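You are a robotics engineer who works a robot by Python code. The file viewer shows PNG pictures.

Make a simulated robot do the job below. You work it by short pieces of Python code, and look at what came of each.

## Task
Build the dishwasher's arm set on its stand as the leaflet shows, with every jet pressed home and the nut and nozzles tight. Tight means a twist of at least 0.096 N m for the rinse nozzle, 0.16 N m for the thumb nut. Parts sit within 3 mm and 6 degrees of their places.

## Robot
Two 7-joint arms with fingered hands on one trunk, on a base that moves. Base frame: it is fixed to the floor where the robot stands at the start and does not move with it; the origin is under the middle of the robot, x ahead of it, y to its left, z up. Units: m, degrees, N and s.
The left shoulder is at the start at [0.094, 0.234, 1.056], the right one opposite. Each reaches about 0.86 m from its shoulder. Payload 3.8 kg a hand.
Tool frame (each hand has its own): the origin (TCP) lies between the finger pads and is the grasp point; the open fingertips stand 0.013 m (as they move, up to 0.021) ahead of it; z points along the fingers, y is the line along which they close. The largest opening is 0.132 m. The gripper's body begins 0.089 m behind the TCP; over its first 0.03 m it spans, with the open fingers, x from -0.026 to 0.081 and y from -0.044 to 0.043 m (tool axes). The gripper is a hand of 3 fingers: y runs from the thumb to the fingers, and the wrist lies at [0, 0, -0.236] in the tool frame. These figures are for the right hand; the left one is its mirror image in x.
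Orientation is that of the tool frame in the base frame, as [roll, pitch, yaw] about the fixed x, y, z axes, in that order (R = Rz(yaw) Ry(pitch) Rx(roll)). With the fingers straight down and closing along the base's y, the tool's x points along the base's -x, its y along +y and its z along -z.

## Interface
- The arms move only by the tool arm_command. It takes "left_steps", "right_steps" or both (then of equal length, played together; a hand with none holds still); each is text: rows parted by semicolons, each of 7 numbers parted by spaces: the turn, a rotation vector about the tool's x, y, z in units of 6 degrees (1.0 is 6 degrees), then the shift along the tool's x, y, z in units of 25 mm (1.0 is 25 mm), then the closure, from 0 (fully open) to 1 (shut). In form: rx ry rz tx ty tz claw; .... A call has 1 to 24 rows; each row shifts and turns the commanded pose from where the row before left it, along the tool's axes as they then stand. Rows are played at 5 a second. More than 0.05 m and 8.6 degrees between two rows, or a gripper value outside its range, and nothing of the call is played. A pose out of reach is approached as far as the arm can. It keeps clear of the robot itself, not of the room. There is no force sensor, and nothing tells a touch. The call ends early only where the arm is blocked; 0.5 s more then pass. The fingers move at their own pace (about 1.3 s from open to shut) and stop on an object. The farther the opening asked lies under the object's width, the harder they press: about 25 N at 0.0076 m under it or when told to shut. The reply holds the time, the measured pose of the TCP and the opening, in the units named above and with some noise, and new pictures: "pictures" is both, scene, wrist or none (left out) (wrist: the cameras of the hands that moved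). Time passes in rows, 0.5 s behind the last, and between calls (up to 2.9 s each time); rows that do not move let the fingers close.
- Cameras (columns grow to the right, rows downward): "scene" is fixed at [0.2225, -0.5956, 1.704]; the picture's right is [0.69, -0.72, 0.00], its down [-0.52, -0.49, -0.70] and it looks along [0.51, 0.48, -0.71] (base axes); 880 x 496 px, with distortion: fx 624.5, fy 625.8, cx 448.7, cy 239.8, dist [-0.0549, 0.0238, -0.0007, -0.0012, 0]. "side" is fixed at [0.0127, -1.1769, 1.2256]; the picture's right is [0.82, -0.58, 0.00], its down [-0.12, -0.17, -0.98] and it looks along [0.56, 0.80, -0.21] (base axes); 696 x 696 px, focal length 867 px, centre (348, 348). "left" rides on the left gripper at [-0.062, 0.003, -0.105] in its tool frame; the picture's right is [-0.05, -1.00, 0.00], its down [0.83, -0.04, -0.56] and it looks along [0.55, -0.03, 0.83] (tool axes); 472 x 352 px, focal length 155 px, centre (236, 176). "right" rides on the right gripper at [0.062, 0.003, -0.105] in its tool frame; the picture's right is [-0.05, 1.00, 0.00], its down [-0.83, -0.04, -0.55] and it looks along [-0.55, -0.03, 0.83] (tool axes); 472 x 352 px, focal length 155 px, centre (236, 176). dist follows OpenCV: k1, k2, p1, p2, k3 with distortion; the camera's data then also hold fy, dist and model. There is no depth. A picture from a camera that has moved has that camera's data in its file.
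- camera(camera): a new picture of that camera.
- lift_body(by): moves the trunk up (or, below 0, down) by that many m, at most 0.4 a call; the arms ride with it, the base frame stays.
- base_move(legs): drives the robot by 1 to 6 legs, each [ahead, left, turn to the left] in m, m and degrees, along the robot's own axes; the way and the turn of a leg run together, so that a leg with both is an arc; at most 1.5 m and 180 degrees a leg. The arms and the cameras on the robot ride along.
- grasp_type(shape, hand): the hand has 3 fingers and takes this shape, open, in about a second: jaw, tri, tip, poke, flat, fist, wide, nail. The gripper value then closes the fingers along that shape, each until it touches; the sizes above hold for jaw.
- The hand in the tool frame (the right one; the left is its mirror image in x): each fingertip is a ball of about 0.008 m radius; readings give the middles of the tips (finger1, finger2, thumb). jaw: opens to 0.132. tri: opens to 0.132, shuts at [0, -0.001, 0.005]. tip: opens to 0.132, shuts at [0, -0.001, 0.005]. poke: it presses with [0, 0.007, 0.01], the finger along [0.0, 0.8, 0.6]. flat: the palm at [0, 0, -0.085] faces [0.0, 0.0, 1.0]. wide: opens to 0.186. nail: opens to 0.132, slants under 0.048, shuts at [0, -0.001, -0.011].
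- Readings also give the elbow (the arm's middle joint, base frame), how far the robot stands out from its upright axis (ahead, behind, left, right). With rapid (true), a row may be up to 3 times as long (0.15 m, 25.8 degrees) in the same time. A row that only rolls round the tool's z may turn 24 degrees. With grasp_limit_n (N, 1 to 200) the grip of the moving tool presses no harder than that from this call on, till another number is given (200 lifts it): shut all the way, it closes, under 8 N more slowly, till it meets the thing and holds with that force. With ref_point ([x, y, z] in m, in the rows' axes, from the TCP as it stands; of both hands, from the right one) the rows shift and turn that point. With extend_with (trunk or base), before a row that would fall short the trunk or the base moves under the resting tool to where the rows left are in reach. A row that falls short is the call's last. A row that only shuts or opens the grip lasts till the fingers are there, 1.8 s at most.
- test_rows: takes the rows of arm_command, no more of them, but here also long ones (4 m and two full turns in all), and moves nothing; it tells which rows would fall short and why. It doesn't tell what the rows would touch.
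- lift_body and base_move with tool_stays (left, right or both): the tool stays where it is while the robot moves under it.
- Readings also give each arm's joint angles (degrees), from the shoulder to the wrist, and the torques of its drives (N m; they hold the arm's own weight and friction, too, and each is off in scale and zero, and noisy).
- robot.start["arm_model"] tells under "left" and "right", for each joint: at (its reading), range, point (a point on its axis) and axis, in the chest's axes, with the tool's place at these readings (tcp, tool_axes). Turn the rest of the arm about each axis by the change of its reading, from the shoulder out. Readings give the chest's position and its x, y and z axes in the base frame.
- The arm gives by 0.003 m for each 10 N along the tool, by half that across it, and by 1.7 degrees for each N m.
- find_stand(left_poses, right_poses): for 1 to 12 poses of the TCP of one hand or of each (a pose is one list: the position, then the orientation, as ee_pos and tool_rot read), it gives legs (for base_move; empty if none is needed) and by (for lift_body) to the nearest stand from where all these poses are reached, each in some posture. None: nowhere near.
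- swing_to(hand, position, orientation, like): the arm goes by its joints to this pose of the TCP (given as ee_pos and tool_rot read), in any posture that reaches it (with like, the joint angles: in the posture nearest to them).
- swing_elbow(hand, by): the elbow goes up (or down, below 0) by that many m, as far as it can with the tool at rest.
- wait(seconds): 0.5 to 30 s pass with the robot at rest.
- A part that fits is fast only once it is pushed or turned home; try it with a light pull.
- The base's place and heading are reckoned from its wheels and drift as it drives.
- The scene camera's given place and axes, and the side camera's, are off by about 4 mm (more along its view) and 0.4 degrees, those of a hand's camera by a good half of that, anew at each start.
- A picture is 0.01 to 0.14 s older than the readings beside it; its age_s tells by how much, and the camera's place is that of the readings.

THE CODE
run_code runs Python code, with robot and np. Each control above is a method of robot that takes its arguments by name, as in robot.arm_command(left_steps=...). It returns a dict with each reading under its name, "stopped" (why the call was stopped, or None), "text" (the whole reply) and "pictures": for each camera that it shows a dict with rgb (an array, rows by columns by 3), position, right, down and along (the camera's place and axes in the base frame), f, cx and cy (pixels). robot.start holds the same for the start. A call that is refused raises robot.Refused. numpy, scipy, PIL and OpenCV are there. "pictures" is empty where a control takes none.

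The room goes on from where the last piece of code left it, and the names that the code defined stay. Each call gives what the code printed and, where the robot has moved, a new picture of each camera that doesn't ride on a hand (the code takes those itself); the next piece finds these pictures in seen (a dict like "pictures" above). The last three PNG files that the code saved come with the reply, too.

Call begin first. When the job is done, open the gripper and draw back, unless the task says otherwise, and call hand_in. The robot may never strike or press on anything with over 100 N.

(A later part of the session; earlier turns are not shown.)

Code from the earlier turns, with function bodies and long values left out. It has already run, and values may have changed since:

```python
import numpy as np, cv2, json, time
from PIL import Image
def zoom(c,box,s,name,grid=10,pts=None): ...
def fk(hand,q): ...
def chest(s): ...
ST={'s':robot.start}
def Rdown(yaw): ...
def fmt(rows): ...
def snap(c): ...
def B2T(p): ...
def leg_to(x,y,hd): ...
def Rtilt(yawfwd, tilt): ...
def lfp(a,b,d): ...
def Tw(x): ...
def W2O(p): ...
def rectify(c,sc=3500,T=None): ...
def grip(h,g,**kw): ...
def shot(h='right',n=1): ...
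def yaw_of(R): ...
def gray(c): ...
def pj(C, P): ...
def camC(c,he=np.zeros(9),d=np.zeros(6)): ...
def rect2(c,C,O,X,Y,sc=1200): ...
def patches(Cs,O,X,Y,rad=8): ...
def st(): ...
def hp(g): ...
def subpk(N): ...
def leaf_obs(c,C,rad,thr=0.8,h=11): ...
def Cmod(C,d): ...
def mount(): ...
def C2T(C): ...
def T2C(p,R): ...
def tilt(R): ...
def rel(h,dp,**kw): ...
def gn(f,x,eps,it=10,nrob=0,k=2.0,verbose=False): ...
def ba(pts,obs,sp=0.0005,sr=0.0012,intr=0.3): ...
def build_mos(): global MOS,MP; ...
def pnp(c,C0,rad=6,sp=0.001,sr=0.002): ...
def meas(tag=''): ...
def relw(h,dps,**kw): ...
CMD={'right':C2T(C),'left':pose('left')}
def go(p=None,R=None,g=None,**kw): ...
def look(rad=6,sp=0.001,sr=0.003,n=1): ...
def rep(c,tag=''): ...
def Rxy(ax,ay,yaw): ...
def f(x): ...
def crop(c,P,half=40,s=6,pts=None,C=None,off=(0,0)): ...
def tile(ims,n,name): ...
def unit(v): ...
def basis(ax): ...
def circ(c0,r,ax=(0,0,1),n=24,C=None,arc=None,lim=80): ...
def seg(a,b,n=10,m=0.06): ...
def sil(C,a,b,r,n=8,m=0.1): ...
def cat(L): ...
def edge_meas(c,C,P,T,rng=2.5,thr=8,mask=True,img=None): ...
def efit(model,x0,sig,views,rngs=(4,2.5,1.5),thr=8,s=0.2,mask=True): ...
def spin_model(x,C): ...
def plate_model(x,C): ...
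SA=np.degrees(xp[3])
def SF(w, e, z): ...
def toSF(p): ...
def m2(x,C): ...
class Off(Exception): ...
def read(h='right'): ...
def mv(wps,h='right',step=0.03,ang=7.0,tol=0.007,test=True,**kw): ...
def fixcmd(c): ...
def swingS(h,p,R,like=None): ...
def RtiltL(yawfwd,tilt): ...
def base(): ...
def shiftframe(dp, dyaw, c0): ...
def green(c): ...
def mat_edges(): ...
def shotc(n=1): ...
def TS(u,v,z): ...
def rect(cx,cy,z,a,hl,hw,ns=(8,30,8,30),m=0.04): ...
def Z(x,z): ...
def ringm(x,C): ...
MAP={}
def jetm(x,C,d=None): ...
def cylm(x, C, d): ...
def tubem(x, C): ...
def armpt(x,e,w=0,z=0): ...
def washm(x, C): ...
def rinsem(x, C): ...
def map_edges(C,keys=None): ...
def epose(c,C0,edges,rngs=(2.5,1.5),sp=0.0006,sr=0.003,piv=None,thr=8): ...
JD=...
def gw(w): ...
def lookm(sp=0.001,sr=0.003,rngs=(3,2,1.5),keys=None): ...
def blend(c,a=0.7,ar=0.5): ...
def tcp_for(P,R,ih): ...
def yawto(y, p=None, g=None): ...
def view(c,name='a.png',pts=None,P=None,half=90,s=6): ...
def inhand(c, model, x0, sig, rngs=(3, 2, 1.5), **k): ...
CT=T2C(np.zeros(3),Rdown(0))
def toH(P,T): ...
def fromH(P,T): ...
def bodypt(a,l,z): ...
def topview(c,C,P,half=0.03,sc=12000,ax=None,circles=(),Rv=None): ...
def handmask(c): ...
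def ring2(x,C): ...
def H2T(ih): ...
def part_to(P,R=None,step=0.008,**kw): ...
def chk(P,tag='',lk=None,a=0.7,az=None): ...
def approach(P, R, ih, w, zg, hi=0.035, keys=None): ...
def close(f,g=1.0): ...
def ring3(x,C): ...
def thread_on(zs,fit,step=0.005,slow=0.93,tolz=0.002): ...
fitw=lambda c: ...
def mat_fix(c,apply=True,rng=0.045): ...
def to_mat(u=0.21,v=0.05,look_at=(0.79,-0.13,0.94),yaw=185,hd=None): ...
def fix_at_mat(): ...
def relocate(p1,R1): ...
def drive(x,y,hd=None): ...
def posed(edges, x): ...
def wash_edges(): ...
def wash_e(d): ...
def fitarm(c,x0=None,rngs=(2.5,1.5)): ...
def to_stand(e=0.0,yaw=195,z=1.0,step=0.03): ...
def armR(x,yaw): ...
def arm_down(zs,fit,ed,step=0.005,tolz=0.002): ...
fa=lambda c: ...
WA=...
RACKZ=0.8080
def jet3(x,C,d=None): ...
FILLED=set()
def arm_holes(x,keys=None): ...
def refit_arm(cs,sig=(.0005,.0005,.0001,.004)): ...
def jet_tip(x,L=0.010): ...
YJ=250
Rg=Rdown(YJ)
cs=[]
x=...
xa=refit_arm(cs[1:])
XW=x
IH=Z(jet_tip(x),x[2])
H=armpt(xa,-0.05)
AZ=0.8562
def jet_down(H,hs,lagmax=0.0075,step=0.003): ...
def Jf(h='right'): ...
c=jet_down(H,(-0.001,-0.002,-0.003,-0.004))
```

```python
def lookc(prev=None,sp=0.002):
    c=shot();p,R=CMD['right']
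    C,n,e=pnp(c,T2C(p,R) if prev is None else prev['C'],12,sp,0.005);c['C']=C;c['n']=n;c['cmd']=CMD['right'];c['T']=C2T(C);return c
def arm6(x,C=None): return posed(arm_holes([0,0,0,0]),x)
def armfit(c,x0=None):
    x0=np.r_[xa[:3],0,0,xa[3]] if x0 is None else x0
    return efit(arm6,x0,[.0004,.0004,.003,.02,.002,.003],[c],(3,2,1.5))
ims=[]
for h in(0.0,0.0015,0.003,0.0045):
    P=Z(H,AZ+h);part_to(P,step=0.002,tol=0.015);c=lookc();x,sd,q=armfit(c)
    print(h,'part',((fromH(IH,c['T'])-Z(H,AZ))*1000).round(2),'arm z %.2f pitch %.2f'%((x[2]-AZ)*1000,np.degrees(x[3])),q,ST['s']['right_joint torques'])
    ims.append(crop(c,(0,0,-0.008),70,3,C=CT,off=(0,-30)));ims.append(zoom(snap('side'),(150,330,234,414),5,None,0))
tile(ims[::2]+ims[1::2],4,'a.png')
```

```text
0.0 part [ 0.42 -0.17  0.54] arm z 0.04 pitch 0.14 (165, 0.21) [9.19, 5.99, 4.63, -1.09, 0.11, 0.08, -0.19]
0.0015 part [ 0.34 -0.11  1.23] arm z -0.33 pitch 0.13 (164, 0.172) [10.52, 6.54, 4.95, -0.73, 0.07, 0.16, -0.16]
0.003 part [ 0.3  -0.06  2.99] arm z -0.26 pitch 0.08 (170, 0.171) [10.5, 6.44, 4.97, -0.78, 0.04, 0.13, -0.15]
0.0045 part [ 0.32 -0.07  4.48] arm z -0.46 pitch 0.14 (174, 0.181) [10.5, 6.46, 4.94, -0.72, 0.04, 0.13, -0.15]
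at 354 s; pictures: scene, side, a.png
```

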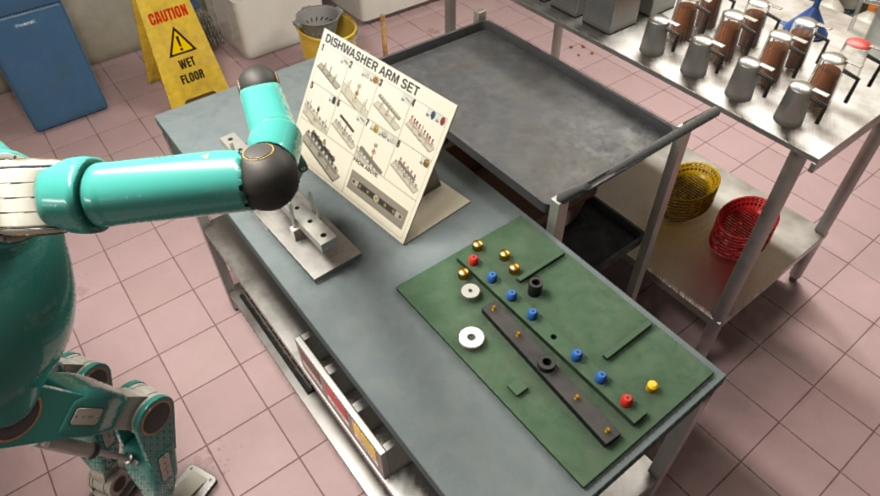

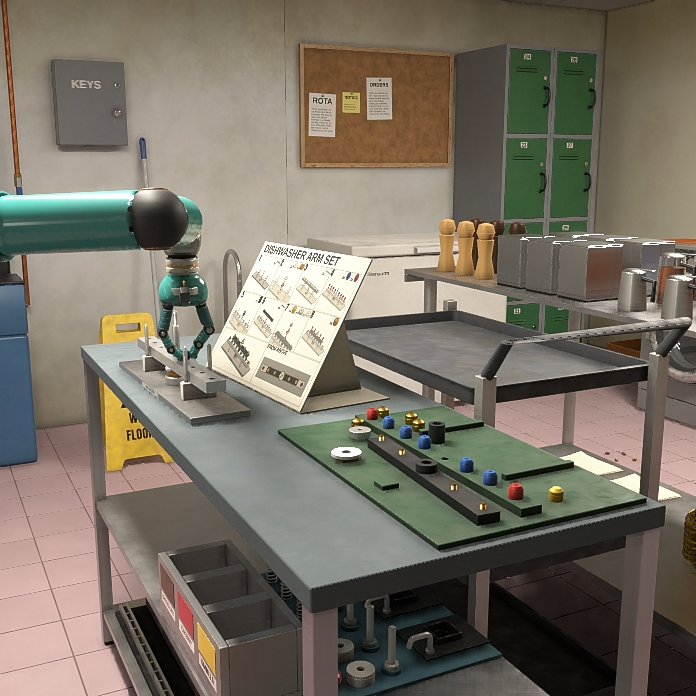

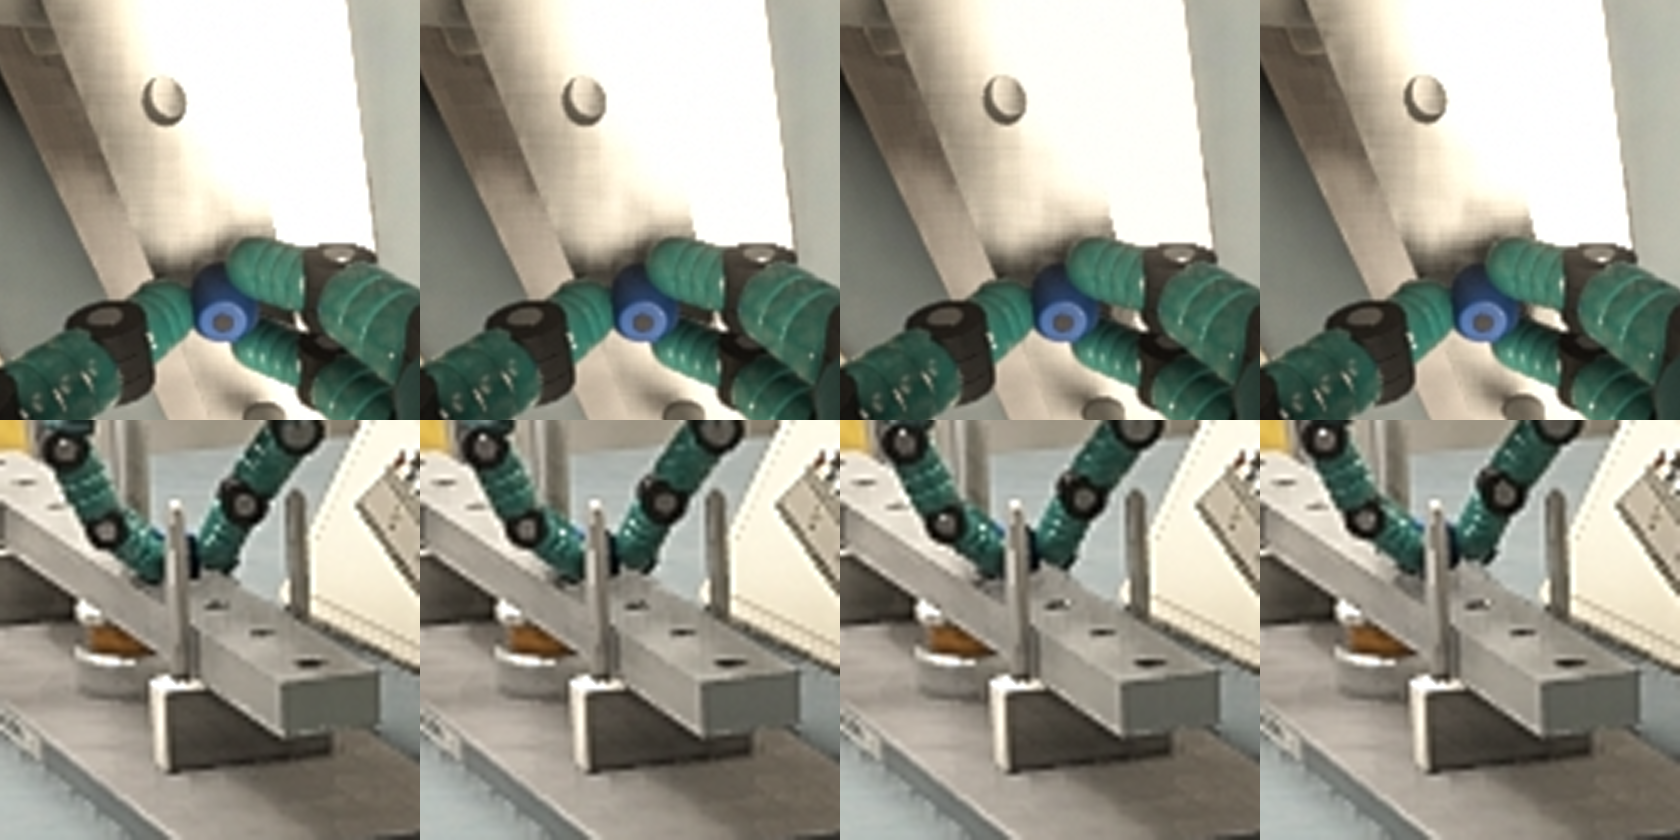

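```python
part_to(Z(H,AZ+0.0003),step=0.002);grip('right',gw(0.028));c=lookc()
def jetfit(c,x0): return efit(jet3,x0,[.0004,.0004,.003,.01,.01],[c],(3,2,1.5))
xj,sd,q=jetfit(c,np.r_[H[:2],AZ,0,0]);print('free jet',((xj[:3]-Z(H,AZ))*1000).round(2),xj[3:],q)
go(CMD['right'][0]+[0,0,0.0035],step=0.002);c=lookc();rep(c)
xj,sd,q=jetfit(c,np.r_[H[:2],AZ,0,0]);print('free jet',((xj[:3]-Z(H,AZ))*1000).round(2),xj[3:],q)
a0=crop(c,(0,0,-0.008),35,6,C=CT)
close(25);c=lookc();rep(c);p0=CMD['right'][0].copy();z0=c['T'][0][2];tq0=np.array(ST['s']['right_joint torques']);print(tq0)
def force(tq0):
    J=Jf();d=np.array(ST['s']['right_joint torques'])-tq0;return float(-(J[:3,2]@d[:3])/(J[:3,2]@J[:3,2]))
def dotz(c):
    # height of the jet's top from its grey dot, the jet standing on H
    x,sd,q=efit(lambda x,C:cat([circ(x,JD[2],n=28),circ(x,JD[4],n=16)]),Z(H,AZ+JD[3]),[.00005,.00005,.003],[c],(3,2,1.5));return (x[2]-AZ-JD[3])*1000
ims=[a0]
for d in(0.002,0.004,0.006,0.008,0.010,0.012):
    go(p0-[0,0,d],step=0.002,tol=0.02);c=lookc(c);F=force(tq0)
    print(d,'F %.1f'%F,'tcp dz %.2f'%((c['T'][0][2]-z0)*1000),'xy',((c['T'][0]-p0)[:2]*1000).round(2),'jet gap %.2f'%dotz(c),c['n'],c['open'],c['tips'])
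    ims.append(crop(c,(0,0,-0.008),35,6,C=CT))
    if F>24: break
tile(ims,4,'a.png');zoom(snap('side'),(140,300,230,400),10,'b.png',10)
```

```text
free jet [ 0.78 -0.27 -0.36] [-0.0108 -0.0057] (70, 0.119)
 [686.35 301.6  874.06] [   0.05   -0.35 -109.84] n 17 cam-cmd [0.31 0.1  0.17] [-0.35 -0.05  0.16]
free jet [ 0.67 -0.35 -0.16] [-0.004  -0.0064] (70, 0.109)
closed 0.011 [[0.0124, 0.0126, 0.0056], [-0.0121, 0.0125, 0.0053], [0.0001, -0.0118, 0.0032]]
 [686.44 301.47 874.  ] [   0.03   -0.35 -109.84] n 17 cam-cmd [ 0.41 -0.03  0.12] [-0.36 -0.03  0.16]
[ 9.92  5.99  4.86 -0.67  0.07  0.12 -0.12]
0.002 F 2.8 tcp dz -0.36 xy [0.84 0.08] jet gap -0.03 17 0.011 [[0.0124, 0.0126, 0.0056], [-0.0116, 0.0133, 0.0038], [0.0001, -0.0118, 0.0032]]
0.004 F 6.3 tcp dz -0.59 xy [0.98 0.07] jet gap -0.12 17 0.0114 [[0.0121, 0.0131, 0.0041], [-0.0116, 0.0124, 0.0044], [0.0002, -0.011, 0.0034]]
0.006 F 10.0 tcp dz -0.89 xy [ 1.05 -0.03] jet gap -0.09 17 0.0113 [[0.0121, 0.0131, 0.0041], [-0.0116, 0.0124, 0.0044], [0.0002, -0.011, 0.0034]]
0.008 F 11.7 tcp dz -1.25 xy [1.15 0.  ] jet gap -0.09 17 0.0114 [[0.0121, 0.0131, 0.0041], [-0.0116, 0.0124, 0.0044], [0.0002, -0.011, 0.0034]]
0.01 F 15.3 tcp dz -1.46 xy [1.21 0.  ] jet gap -0.08 17 0.0115 [[0.0121, 0.0131, 0.0041], [-0.0116, 0.0124, 0.0044], [0.0002, -0.011, 0.0034]]
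0.012 F 18.5 tcp dz -1.69 xy [1.26 0.06] jet gap 0.17 16 0.0121 [[0.0121, 0.0131, 0.0041], [-0.0116, 0.0124, 0.0044], [0.0002, -0.011, 0.0034]]
at 361 s; pictures: scene, side, a.png, b.png
```

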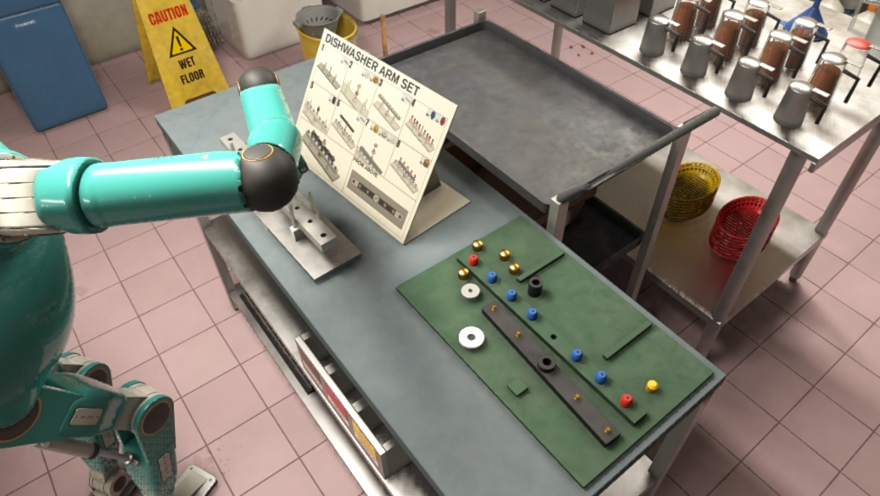

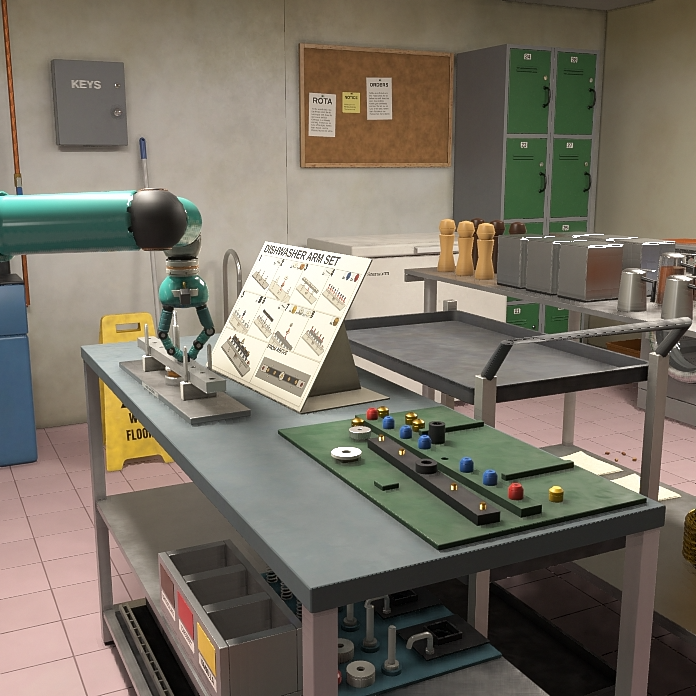

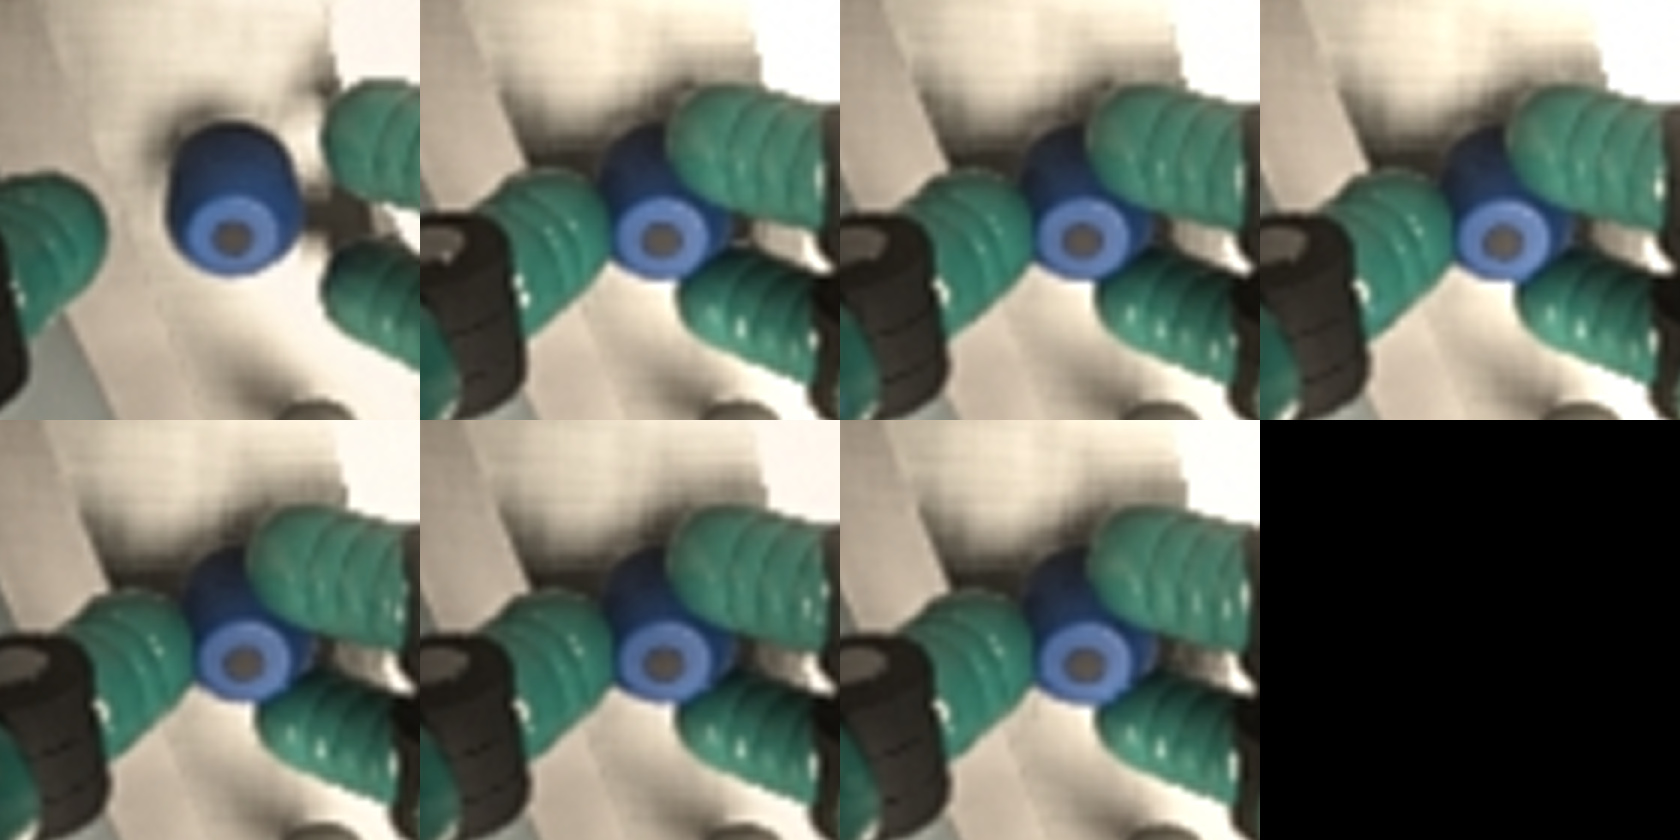

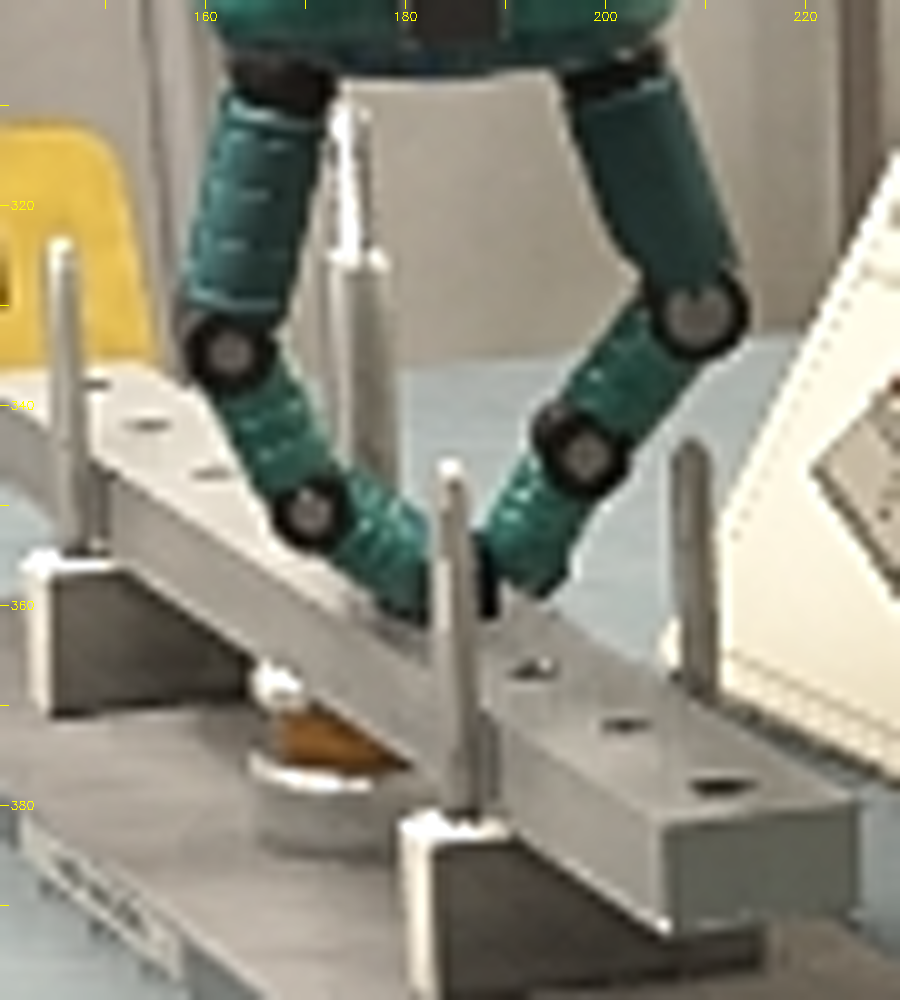

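```python
ims=[]
for d in(-0.006,-0.001,0.001,0.0025,0.004):
    go(p0+[0,0,d],step=0.003,tol=0.02);c=lookc(c);x,sd,q=armfit(c)
    print(d,'F %.1f'%force(tq0),'tcp dz %.2f'%((c['T'][0][2]-z0)*1000),'jet gap %.2f'%dotz(c),'arm z %.2f pitch %.2f'%((x[2]-AZ)*1000,np.degrees(x[3])),q,c['open'])
    ims.append(crop(c,(0,0,-0.008),70,3,C=CT,off=(0,-30)));ims.append(zoom(snap('side'),(150,330,234,414),5,None,0))
tile(ims[2::2]+ims[3::2],4,'a.png')
```

```text
-0.006 F 7.4 tcp dz -1.38 jet gap -0.11 arm z -0.42 pitch 0.12 (170, 0.199) 0.0122
-0.001 F 0.7 tcp dz -0.54 jet gap -0.48 arm z -0.42 pitch 0.15 (168, 0.175) 0.0121
0.001 F -1.9 tcp dz -0.15 jet gap -0.30 arm z -0.33 pitch 0.08 (172, 0.158) 0.012
0.0025 F -1.0 tcp dz 2.27 jet gap -0.25 arm z -0.50 pitch 0.12 (173, 0.163) 0.0108
0.004 F -2.7 tcp dz 2.65 jet gap -0.34 arm z -0.35 pitch 0.16 (171, 0.197) 0.01
at 363 s; pictures: scene, side, a.png
```

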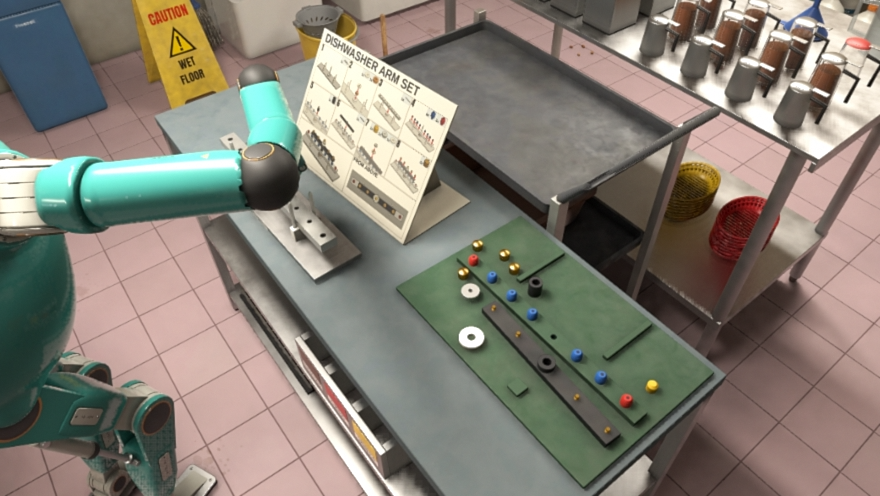

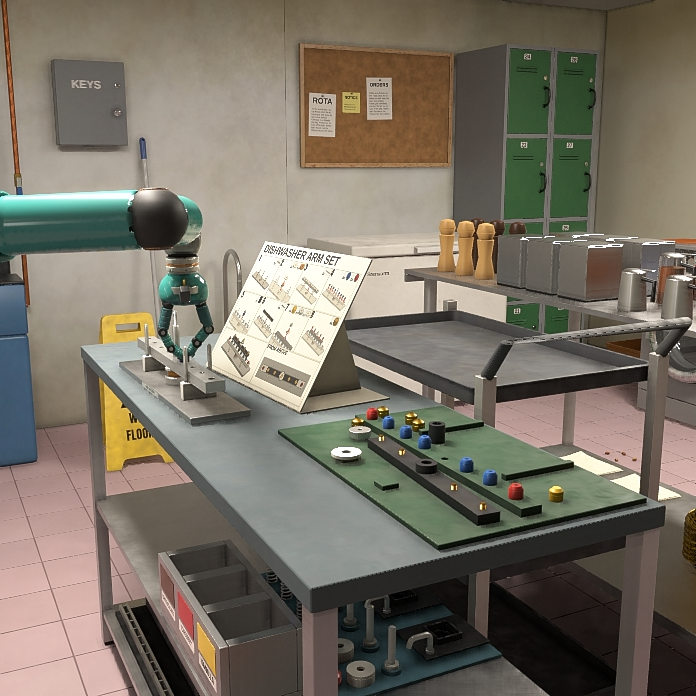

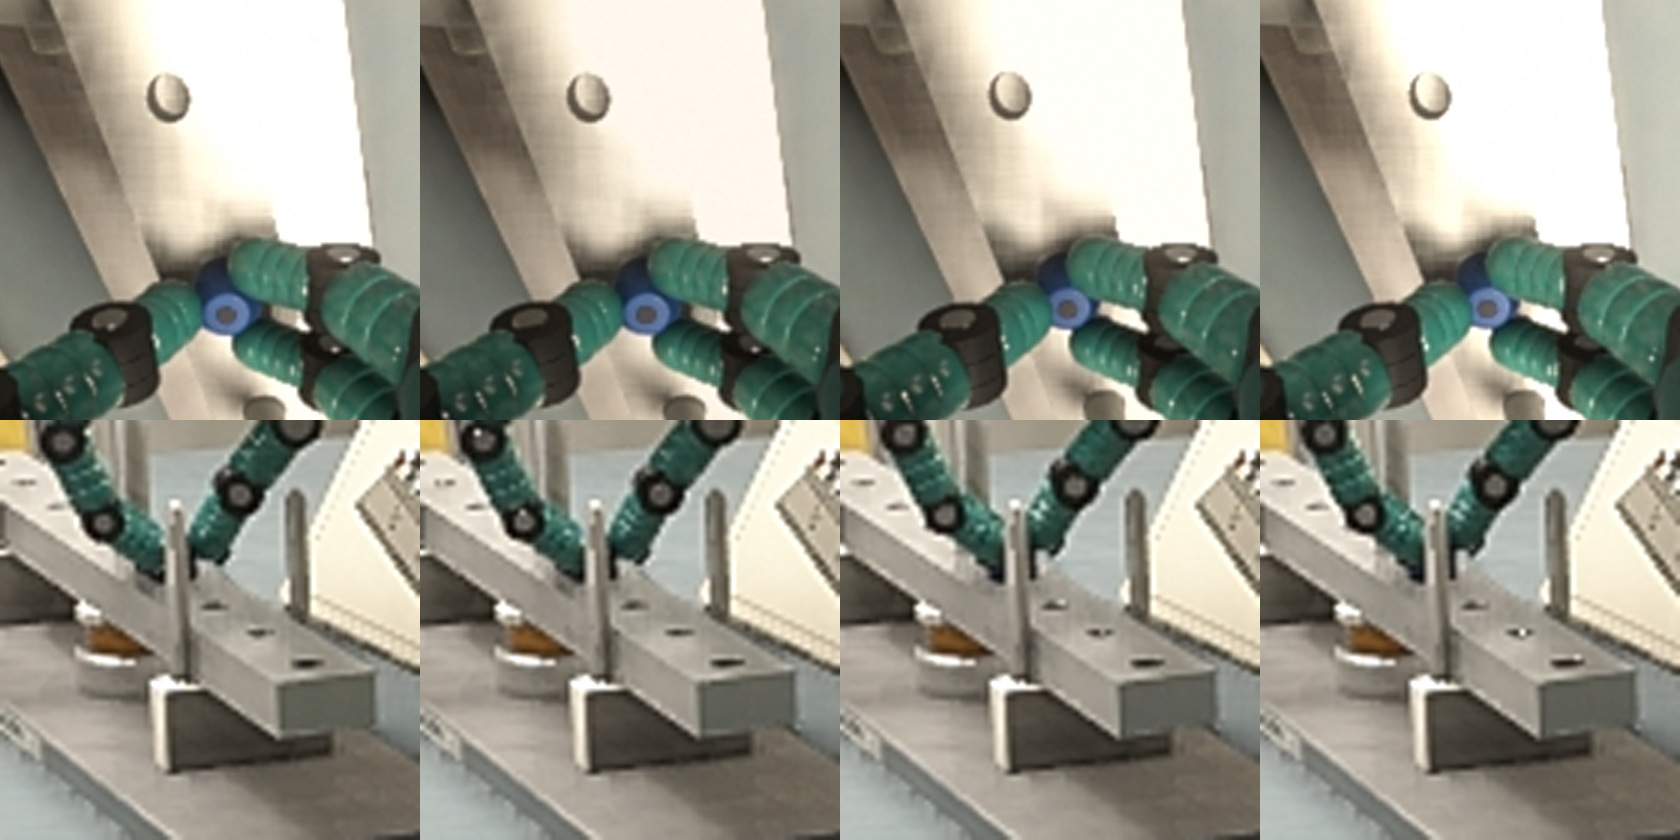

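```python
grip('right',gw(0.028));go(p0-[0,0,0.003],step=0.003);c=lookc();rep(c)
close(15);c=lookc();rep(c);p0=CMD['right'][0].copy();z0=c['T'][0][2];tq0=np.array(ST['s']['right_joint torques'])
ims=[]
for d in(0.0015,0.003,0.0045,0.006):
    go(p0+[0,0,d],step=0.003,tol=0.02);c=lookc(c);x,sd,q=armfit(c)
    print(d,'F %.1f'%force(tq0),'tcp dz %.2f'%((c['T'][0][2]-z0)*1000),'jet gap %.2f'%dotz(c),'arm z %.2f pitch %.2f'%((x[2]-AZ)*1000,np.degrees(x[3])),q,c['open'])
    ims.append(crop(c,(0,0,-0.008),70,3,C=CT,off=(0,-30)));ims.append(zoom(snap('side'),(150,330,234,414),5,None,0))
tile(ims[::2]+ims[1::2],4,'a.png')
```

```text
[685.76 300.95 871.09] [  -0.02   -0.41 -109.87] n 16 cam-cmd [-0.28 -0.55  0.21] [-0.41  0.02  0.13]
closed 0.0087 [[0.0121, 0.0128, 0.0049], [-0.0122, 0.0129, 0.0057], [0.0001, -0.0134, 0.0038]]
 [685.81 301.11 871.  ] [  -0.     -0.34 -109.88] n 16 cam-cmd [-0.23 -0.39  0.11] [-0.34  0.    0.12]
0.0015 F -4.2 tcp dz 0.64 jet gap 0.28 arm z 0.07 pitch -0.15 (168, 0.163) 0.0087
0.003 F -3.8 tcp dz 1.98 jet gap 1.80 arm z 0.99 pitch -0.47 (169, 0.173) 0.0083
0.0045 F -4.4 tcp dz 2.95 jet gap 2.99 arm z 1.60 pitch -0.78 (172, 0.165) 0.0083
0.006 F -4.1 tcp dz 5.12 jet gap -1.28 arm z 3.45 pitch -1.53 (172, 0.202) 0.0078
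at 370 s; pictures: scene, side, a.png
```

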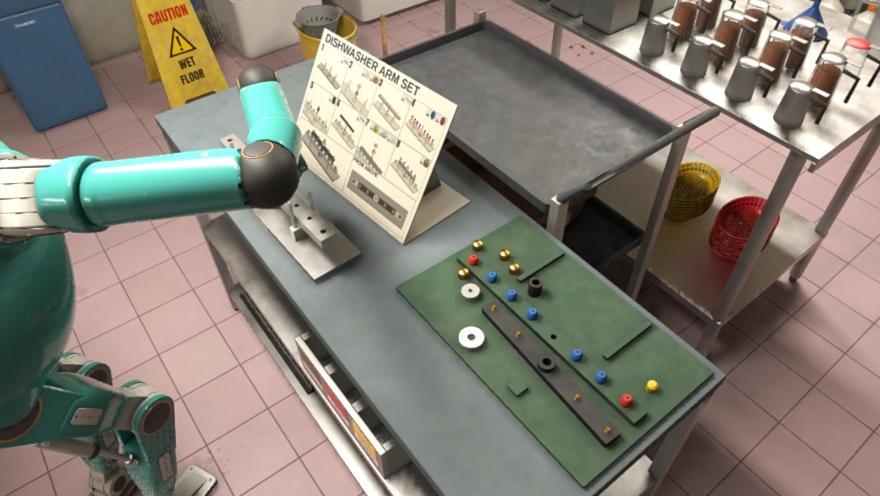

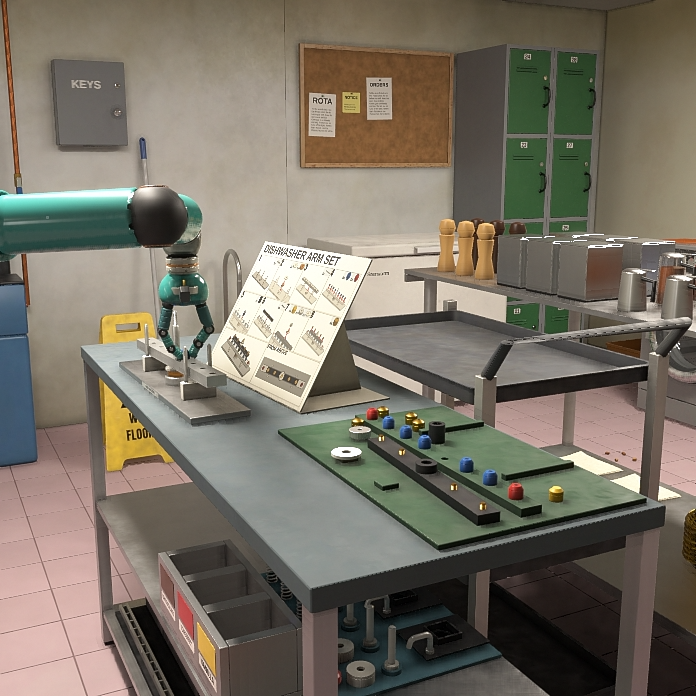

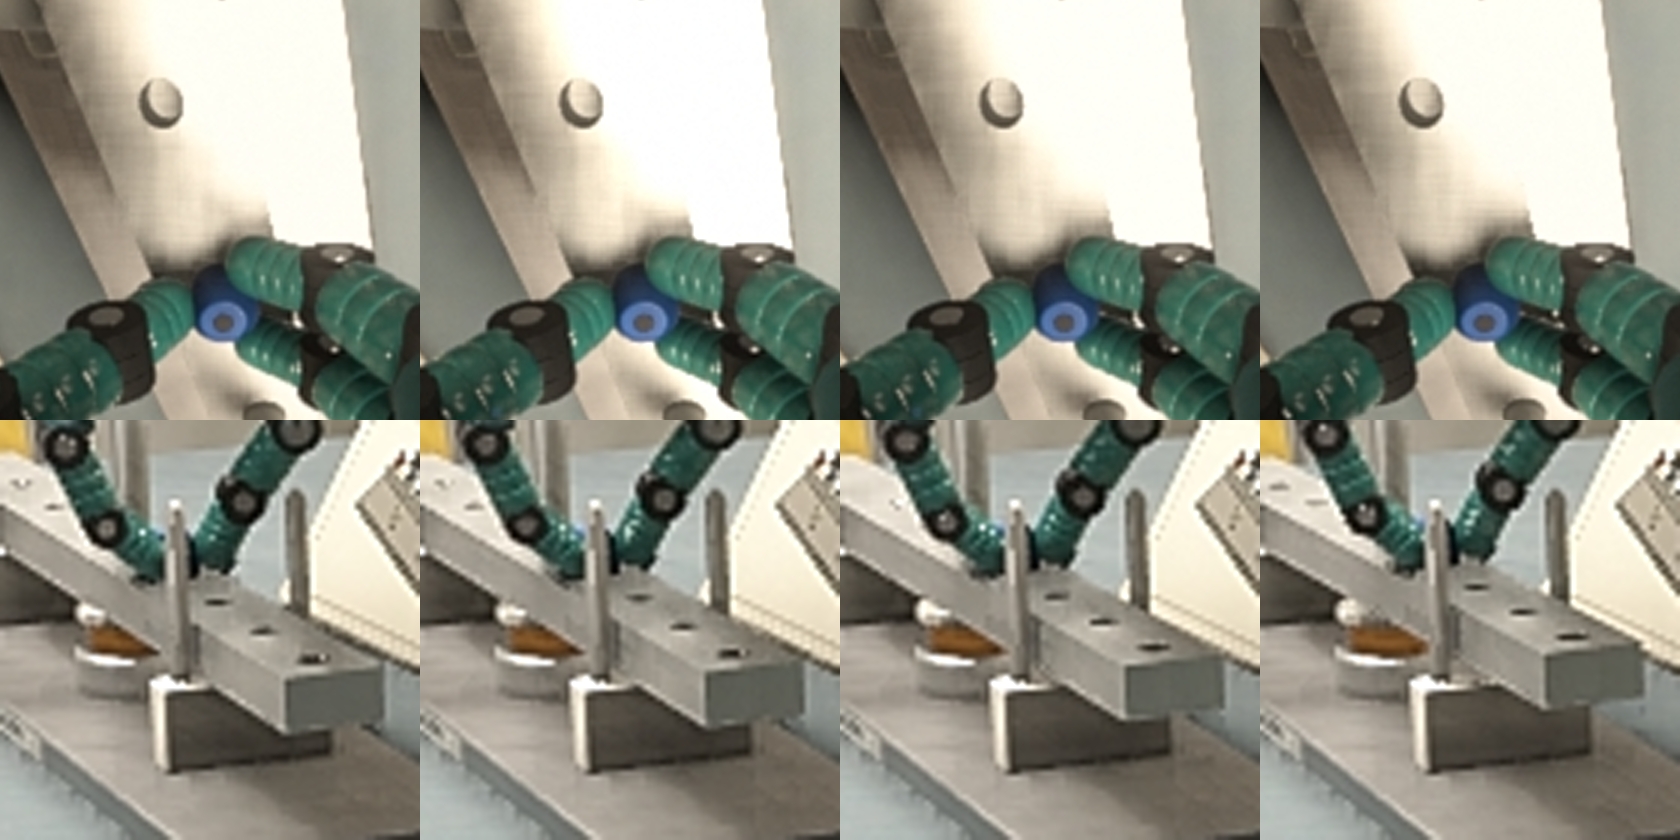

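```python
go(p0,step=0.002,tol=0.02);grip('right',gw(0.028));c=lookc();x,sd,q=armfit(c);print('arm z %.2f pitch %.2f'%((x[2]-AZ)*1000,np.degrees(x[3])))
go(Z(p0,0.98),step=0.02);FILLED.add(-1)
def pick_jet(k,v=None):
    global IH,XW,Rg
    b=MAP[k][1];to_mat(0.21,B2T(b)[1]*0.5+0.13 if v is None else v)
    Rg=Rdown(172);c,Tg=approach(b,Rg,(0,0.003,0),0.032,RACKZ+0.0147)
    go(Tg,step=0.004);c=lookm();rep(c)
    e=c['T'][0]-Tg
    if np.linalg.norm(e[:2])>0.002 or abs(e[2])>0.002: raise Off('not on the jet')
    del MAP[k];close(15);c=lookm();h0=toH(Z(b,RACKZ),c['T'])
    x,sd,q=inhand(c,jet3,np.r_[h0,0,0],[.003,.003,.0003,.1,.1]);print('ih',(x*1000).round(2),q)
    go(CMD['right'][0]+[0,0,0.012],step=0.003);go(CMD['right'][0]+[0,0,0.03],step=0.01);c=lookm()
    x,sd,q=inhand(c,jet3,x,[.003,.003,.0003,.1,.1]);print('ih',(x*1000).round(2),q,c['open']);XW=x;IH=Z(jet_tip(x),x[2])
    if q[0]<35 or q[1]>0.3 or np.hypot(x[3],x[4])>0.08: Image.fromarray(crop(c,(0,0,-0.004),30,12,jet3(x,CT)[0],C=CT)).save('a.png');raise Off('jet not held well')
def hover_jet(i,yaw):
    global IH,XW,Rg,H,xa
    to_stand(0.03*i,195);H=armpt(xa,0.05*i);yawto(yaw,Z(H,1.0));Rg=Rdown(yaw);cs=[];xs_=[]
    for z in(0.95,0.912,0.895):
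        part_to(Z(H,z),step=0.02);c=chk(Z(H,z),z,a=0.7);cs.append(c)
        x,sd,q=inhand(c,jet3,XW,[.002,.002,.0002,.05,.05],(2,1.5));xs_.append(x)
    XW=np.median(xs_,0);IH=Z(jet_tip(XW),XW[2]);print('ih',(XW*1000).round(2),(IH*1000).round(2))
    WA[:4]=xa;xa=refit_arm(cs[1:],(.0005,.0005,.00001,.006));H=armpt(xa,0.05*i)
    x,sd,q=efit(lambda x,C:circ(Z(x,AZ),x[2],n=32),[H[0],H[1],0.0058 if abs(i)==4 else 0.00475],[.0005,.0005,.0003],cs[1:],(2,1.5));print('hole',((x[:2]-H[:2])*1000).round(2),round(x[2]*1000,2),q)
    H=Z((x[:2]+H[:2])/2,AZ)
    tile([crop(c,(0,0,-0.008),35,10,jet3(XW,CT)[0],C=CT),crop(c,H,70,5,arm_holes(xa)[0])],2,'b.png')
xa[2]=AZ
pick_jet('j6');hover_jet(-2,SA+255)
```

```text
arm z -0.32 pitch 0.12
matfix 4.5 0.0 score 577 next 325
(470, 0.134)
fix [1.  2.  0.3] -0.22
 [ 801.82 -351.7   856.84] [  0.02  -0.09 172.29] n (418, 0.182) cam-cmd [ 1.22 -0.71 -0.86] [-0.09 -0.02  0.29]
 [ 800.7  -350.8   839.19] [  0.08  -0.15 171.75] n (384, 0.203) cam-cmd [0.11 0.19 0.49] [-0.15 -0.08 -0.25]
 [ 800.27 -350.61  823.52] [  0.05  -0.11 171.74] n (351, 0.194) cam-cmd [-0.33  0.38  0.82] [-0.07 -0.02 -0.19]
closed 0.0086 [[0.0119, 0.0117, 0.0054], [-0.0118, 0.0118, 0.0048], [-0.0002, -0.0125, 0.0045]]
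ih [ -0.13  -2.17 -14.77  17.98 -48.  ] (48, 0.151)
ih [  0.08  -2.32 -14.57  15.48 -41.65] (50, 0.138) 0.0086
n 66
fix [-5.5 -5.4  2.4] -0.26
0.95 part err [-0.28  0.55  0.12] tilt [0.1 0. ] n 51 open 0.0085 tq [10.35, 5.76, 4.86, -1.05, -0.05, 0.03, -0.08]
0.912 part err [1.25 0.   0.2 ] tilt [0.1 0. ] n 44 open 0.0086 tq [10.55, 6.05, 4.93, -0.63, -0.02, 0.06, -0.11]
0.895 part err [ 0.04 -0.29  0.36] tilt [0.07 0.05] n 36 open 0.0086 tq [10.27, 5.84, 4.89, -0.6, -0.08, 0.03, -0.13]
ih [ -0.24  -2.43 -14.62  26.74 -25.55] [ -0.5   -2.18 -14.62]
arm [  0.02  -0.23 856.21] 0.282 (451, 0.21)
hole [ 0.08 -0.1 ] 4.72 (64, 0.068)
at 403 s; pictures: scene, side, b.png
```

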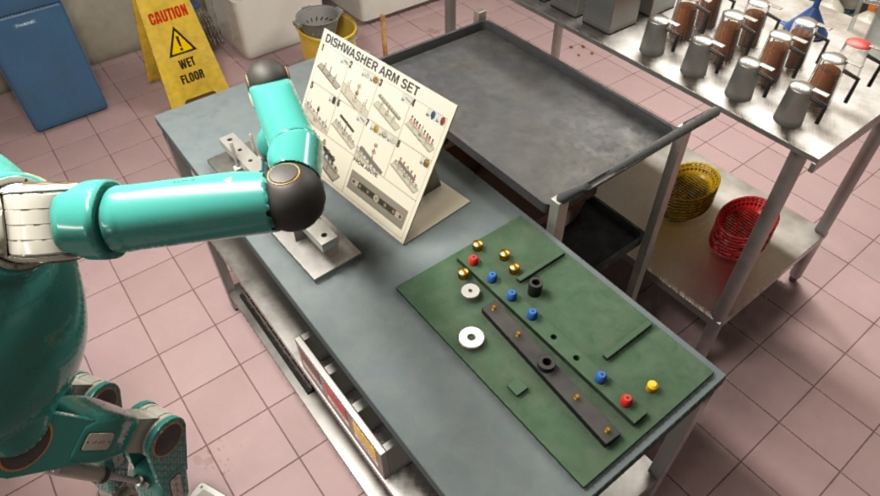

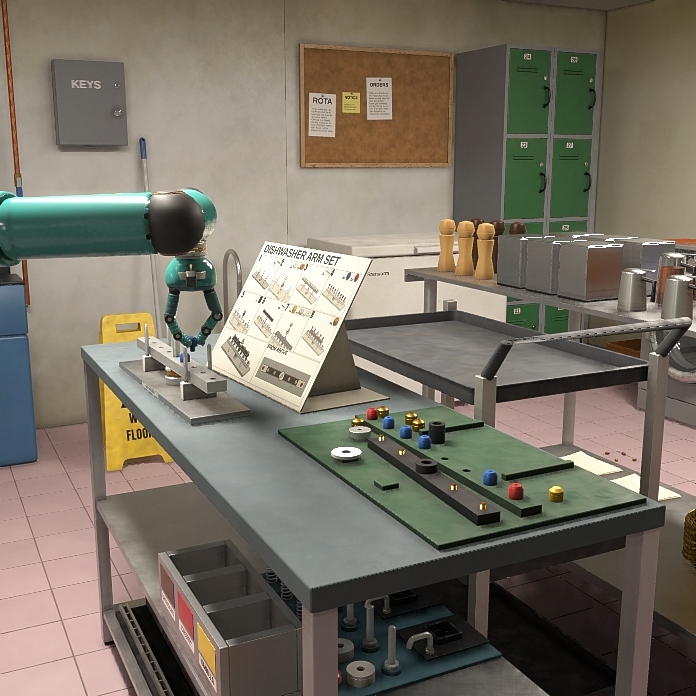

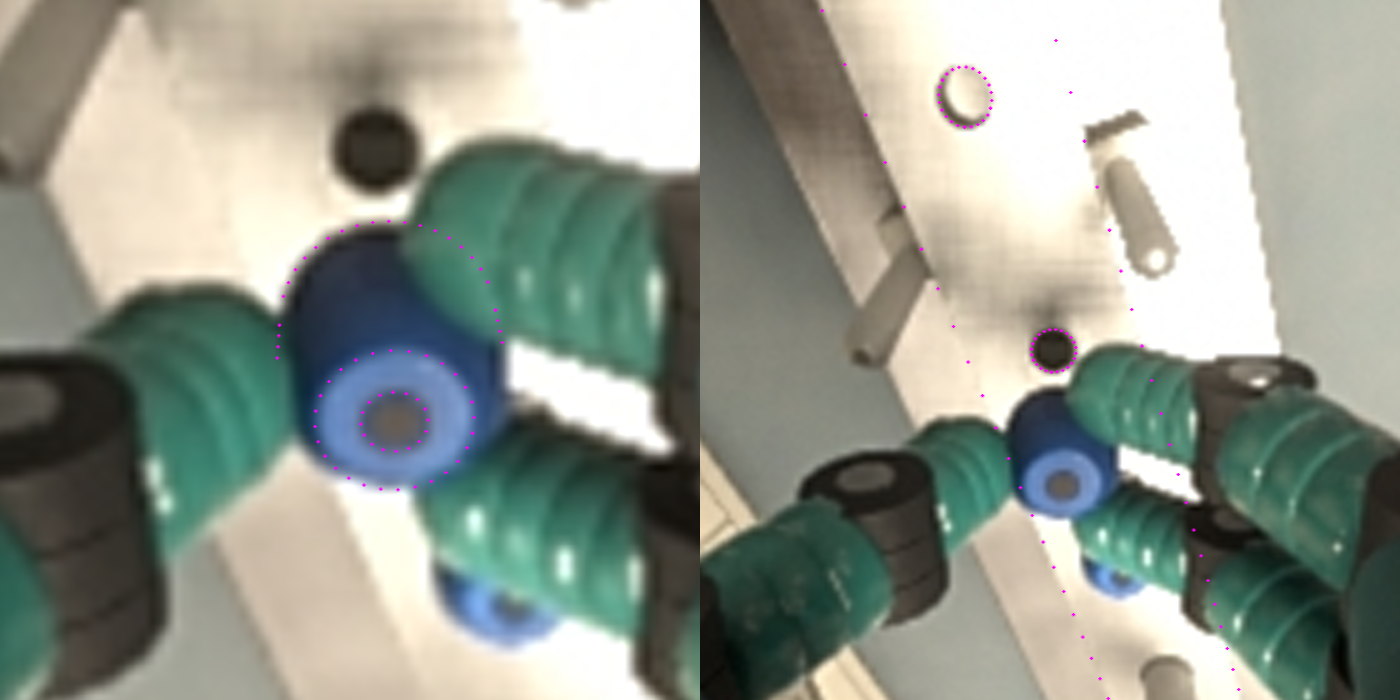

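```python
def insert_jet():
    global IH
    IH=Z(jet_tip(XW,0.004),XW[2]);ims=[];tq0=None
    for h in(0.024,0.016,0.0115,0.007,0.003,0.0012):
        P=Z(H,AZ+h);part_to(P,step=0.003,tol=0.012);c=look();e=fromH(IH,c['T'])-P
        if tq0 is None: tq0=np.array(ST['s']['right_joint torques'])
        if h>0.011: p,R=CMD['right'];CMD['right']=(p+0.4*(c['T'][0]-p),R)
        x,sd,q=inhand(c,jet3,XW,[.002,.002,.001,.05,.05],(2.5,1.5));sl=(x[:3]+unit([x[3],x[4],1])*JD[3]-XW[:3]-unit([XW[3],XW[4],1])*JD[3]);sl=np.array([sl[0]-0.58*sl[2],sl[1]])
        print(h,'err',(e*1000).round(2),'n',c['n'],'F %.1f'%force(tq0),'slip',(sl*1000).round(2))
        ims.append(crop(c,(0,0,-0.008),35,6,jet3(XW,CT)[0],C=CT))
        if e[2]>0.002 or np.abs(sl).max()>0.001 or np.abs(e[:2]).max()>0.0018: tile(ims,4,'a.png');raise Off('jet caught')
    grip('right',gw(0.026));c=look();xj,sd,q=jetfit(c,np.r_[H[:2],AZ,0,0]);print('free jet',((xj[:3]-Z(H,AZ))*1000).round(2),xj[3:],q)
    ims.append(crop(c,(0,0,-0.008),35,6,jet3(xj,c['C'])[0] if 0 else None,C=CT));tile(ims,4,'a.png')
    if xj[2]-AZ>0.0015: raise Off('jet stands high')
    return c
def jet_tcp(h): return Z(tcp_for(H,Rg,(0,0.003,0)),AZ+h)
def press_jet(ds=(0.003,0.006,0.009,0.012),Fmax=22):
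    go(jet_tcp(0.0178),step=0.003);close(25);c=lookc();p0=CMD['right'][0].copy();z0=c['T'][0][2];tq0=np.array(ST['s']['right_joint torques'])
    for d in ds:
        go(p0-[0,0,d],step=0.002,tol=0.025);c=lookc(c);F=force(tq0);x,sd,q=armfit(c)
        print(' press',d,'F %.1f'%F,'tcp dz %.2f'%((c['T'][0][2]-z0)*1000),'arm z %.2f pitch %.2f'%((x[2]-AZ)*1000,np.degrees(x[3])),c['n'],c['open'])
        if F>Fmax: break
    sd_=snap('side');go(p0,step=0.003,tol=0.02);grip('right',gw(0.026));return sd_
def pull_jet(i):
    go(jet_tcp(0.0150),step=0.003);close(15);c=lookc();p0=CMD['right'][0].copy();z0=c['T'][0][2];x0,_,_=armfit(c);s0=snap('side')
    go(p0+[0,0,0.004],step=0.002,tol=0.02);c=lookc(c);x,sd,q=armfit(c);s1=snap('side')
    dz=c['T'][0][2]-z0;az=x[2]-x0[2]+(x[3]-x0[3])*0.05*i
    print(' pull: hand rose %.2f, arm at the jet rose %.2f'%(dz*1000,az*1000),'pitch %.2f'%np.degrees(x[3]-x0[3]),q)
    go(p0,step=0.002,tol=0.02);grip('right',gw(0.026));c=lookc();x,sd,q=armfit(c);print(' arm z %.2f pitch %.2f'%((x[2]-AZ)*1000,np.degrees(x[3])),'jet gap %.2f'%dotz(c))
    return az>0.5*dz and dz>0.0015,s0,s1
def sidez(ss,name='c.png',box=(120,320,240,410),s=5): Image.fromarray(np.hstack([zoom(k,box,s,None,0) for k in ss])).save(name)
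insert_jet();sp_=press_jet();FILLED.add(-2);ok,s0,s1=pull_jet(-2);print('FAST' if ok else 'NOT FAST');sidez([sp_,s0,s1])
go(Z(CMD['right'][0],0.92),step=0.01);go(Z(CMD['right'][0],0.98))
```

```text
0.024 err [-0.91 -0.46  0.49] n 31 F -0.0 slip [0.01 0.03]
0.016 err [ 0.39 -0.33  0.25] n 30 F 0.5 slip [-0.    0.03]
0.0115 err [ 0.16 -0.04  0.01] n 27 F 0.1 slip [-0.03  0.03]
0.007 err [ 0.24  0.05 -0.35] n 27 F -0.0 slip [-0.02  0.03]
0.003 err [ 0.05  0.1  -0.31] n 27 F -0.3 slip [-0.01 -0.  ]
0.0012 err [0.09 0.13 0.23] n 27 F 0.5 slip [-0.  0.]
free jet [ 0.31 -0.25 -0.31] [-0.0099 -0.0066] (69, 0.119)
closed 0.009 [[0.0118, 0.0129, 0.0053], [-0.0118, 0.0118, 0.0055], [-0.0009, -0.0105, 0.0024]]
 press 0.003 F 6.8 tcp dz -0.79 arm z -0.30 pitch 0.12 28 0.009
 press 0.006 F 11.7 tcp dz -1.10 arm z -0.29 pitch 0.10 28 0.0091
 press 0.009 F 14.3 tcp dz -1.38 arm z -0.36 pitch 0.16 28 0.0094
 press 0.012 F 19.5 tcp dz -1.78 arm z -0.33 pitch 0.13 28 0.0096
closed 0.0112 [[0.0113, 0.0122, 0.0048], [-0.0119, 0.0124, 0.0056], [-0.0003, -0.0127, 0.0039]]
 pull: hand rose 3.32, arm at the jet rose 3.35 pitch -0.84 (158, 0.149)
 arm z -0.14 pitch 0.07 jet gap -0.49
FAST
at 425 s; pictures: scene, side, a.png, c.png
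```

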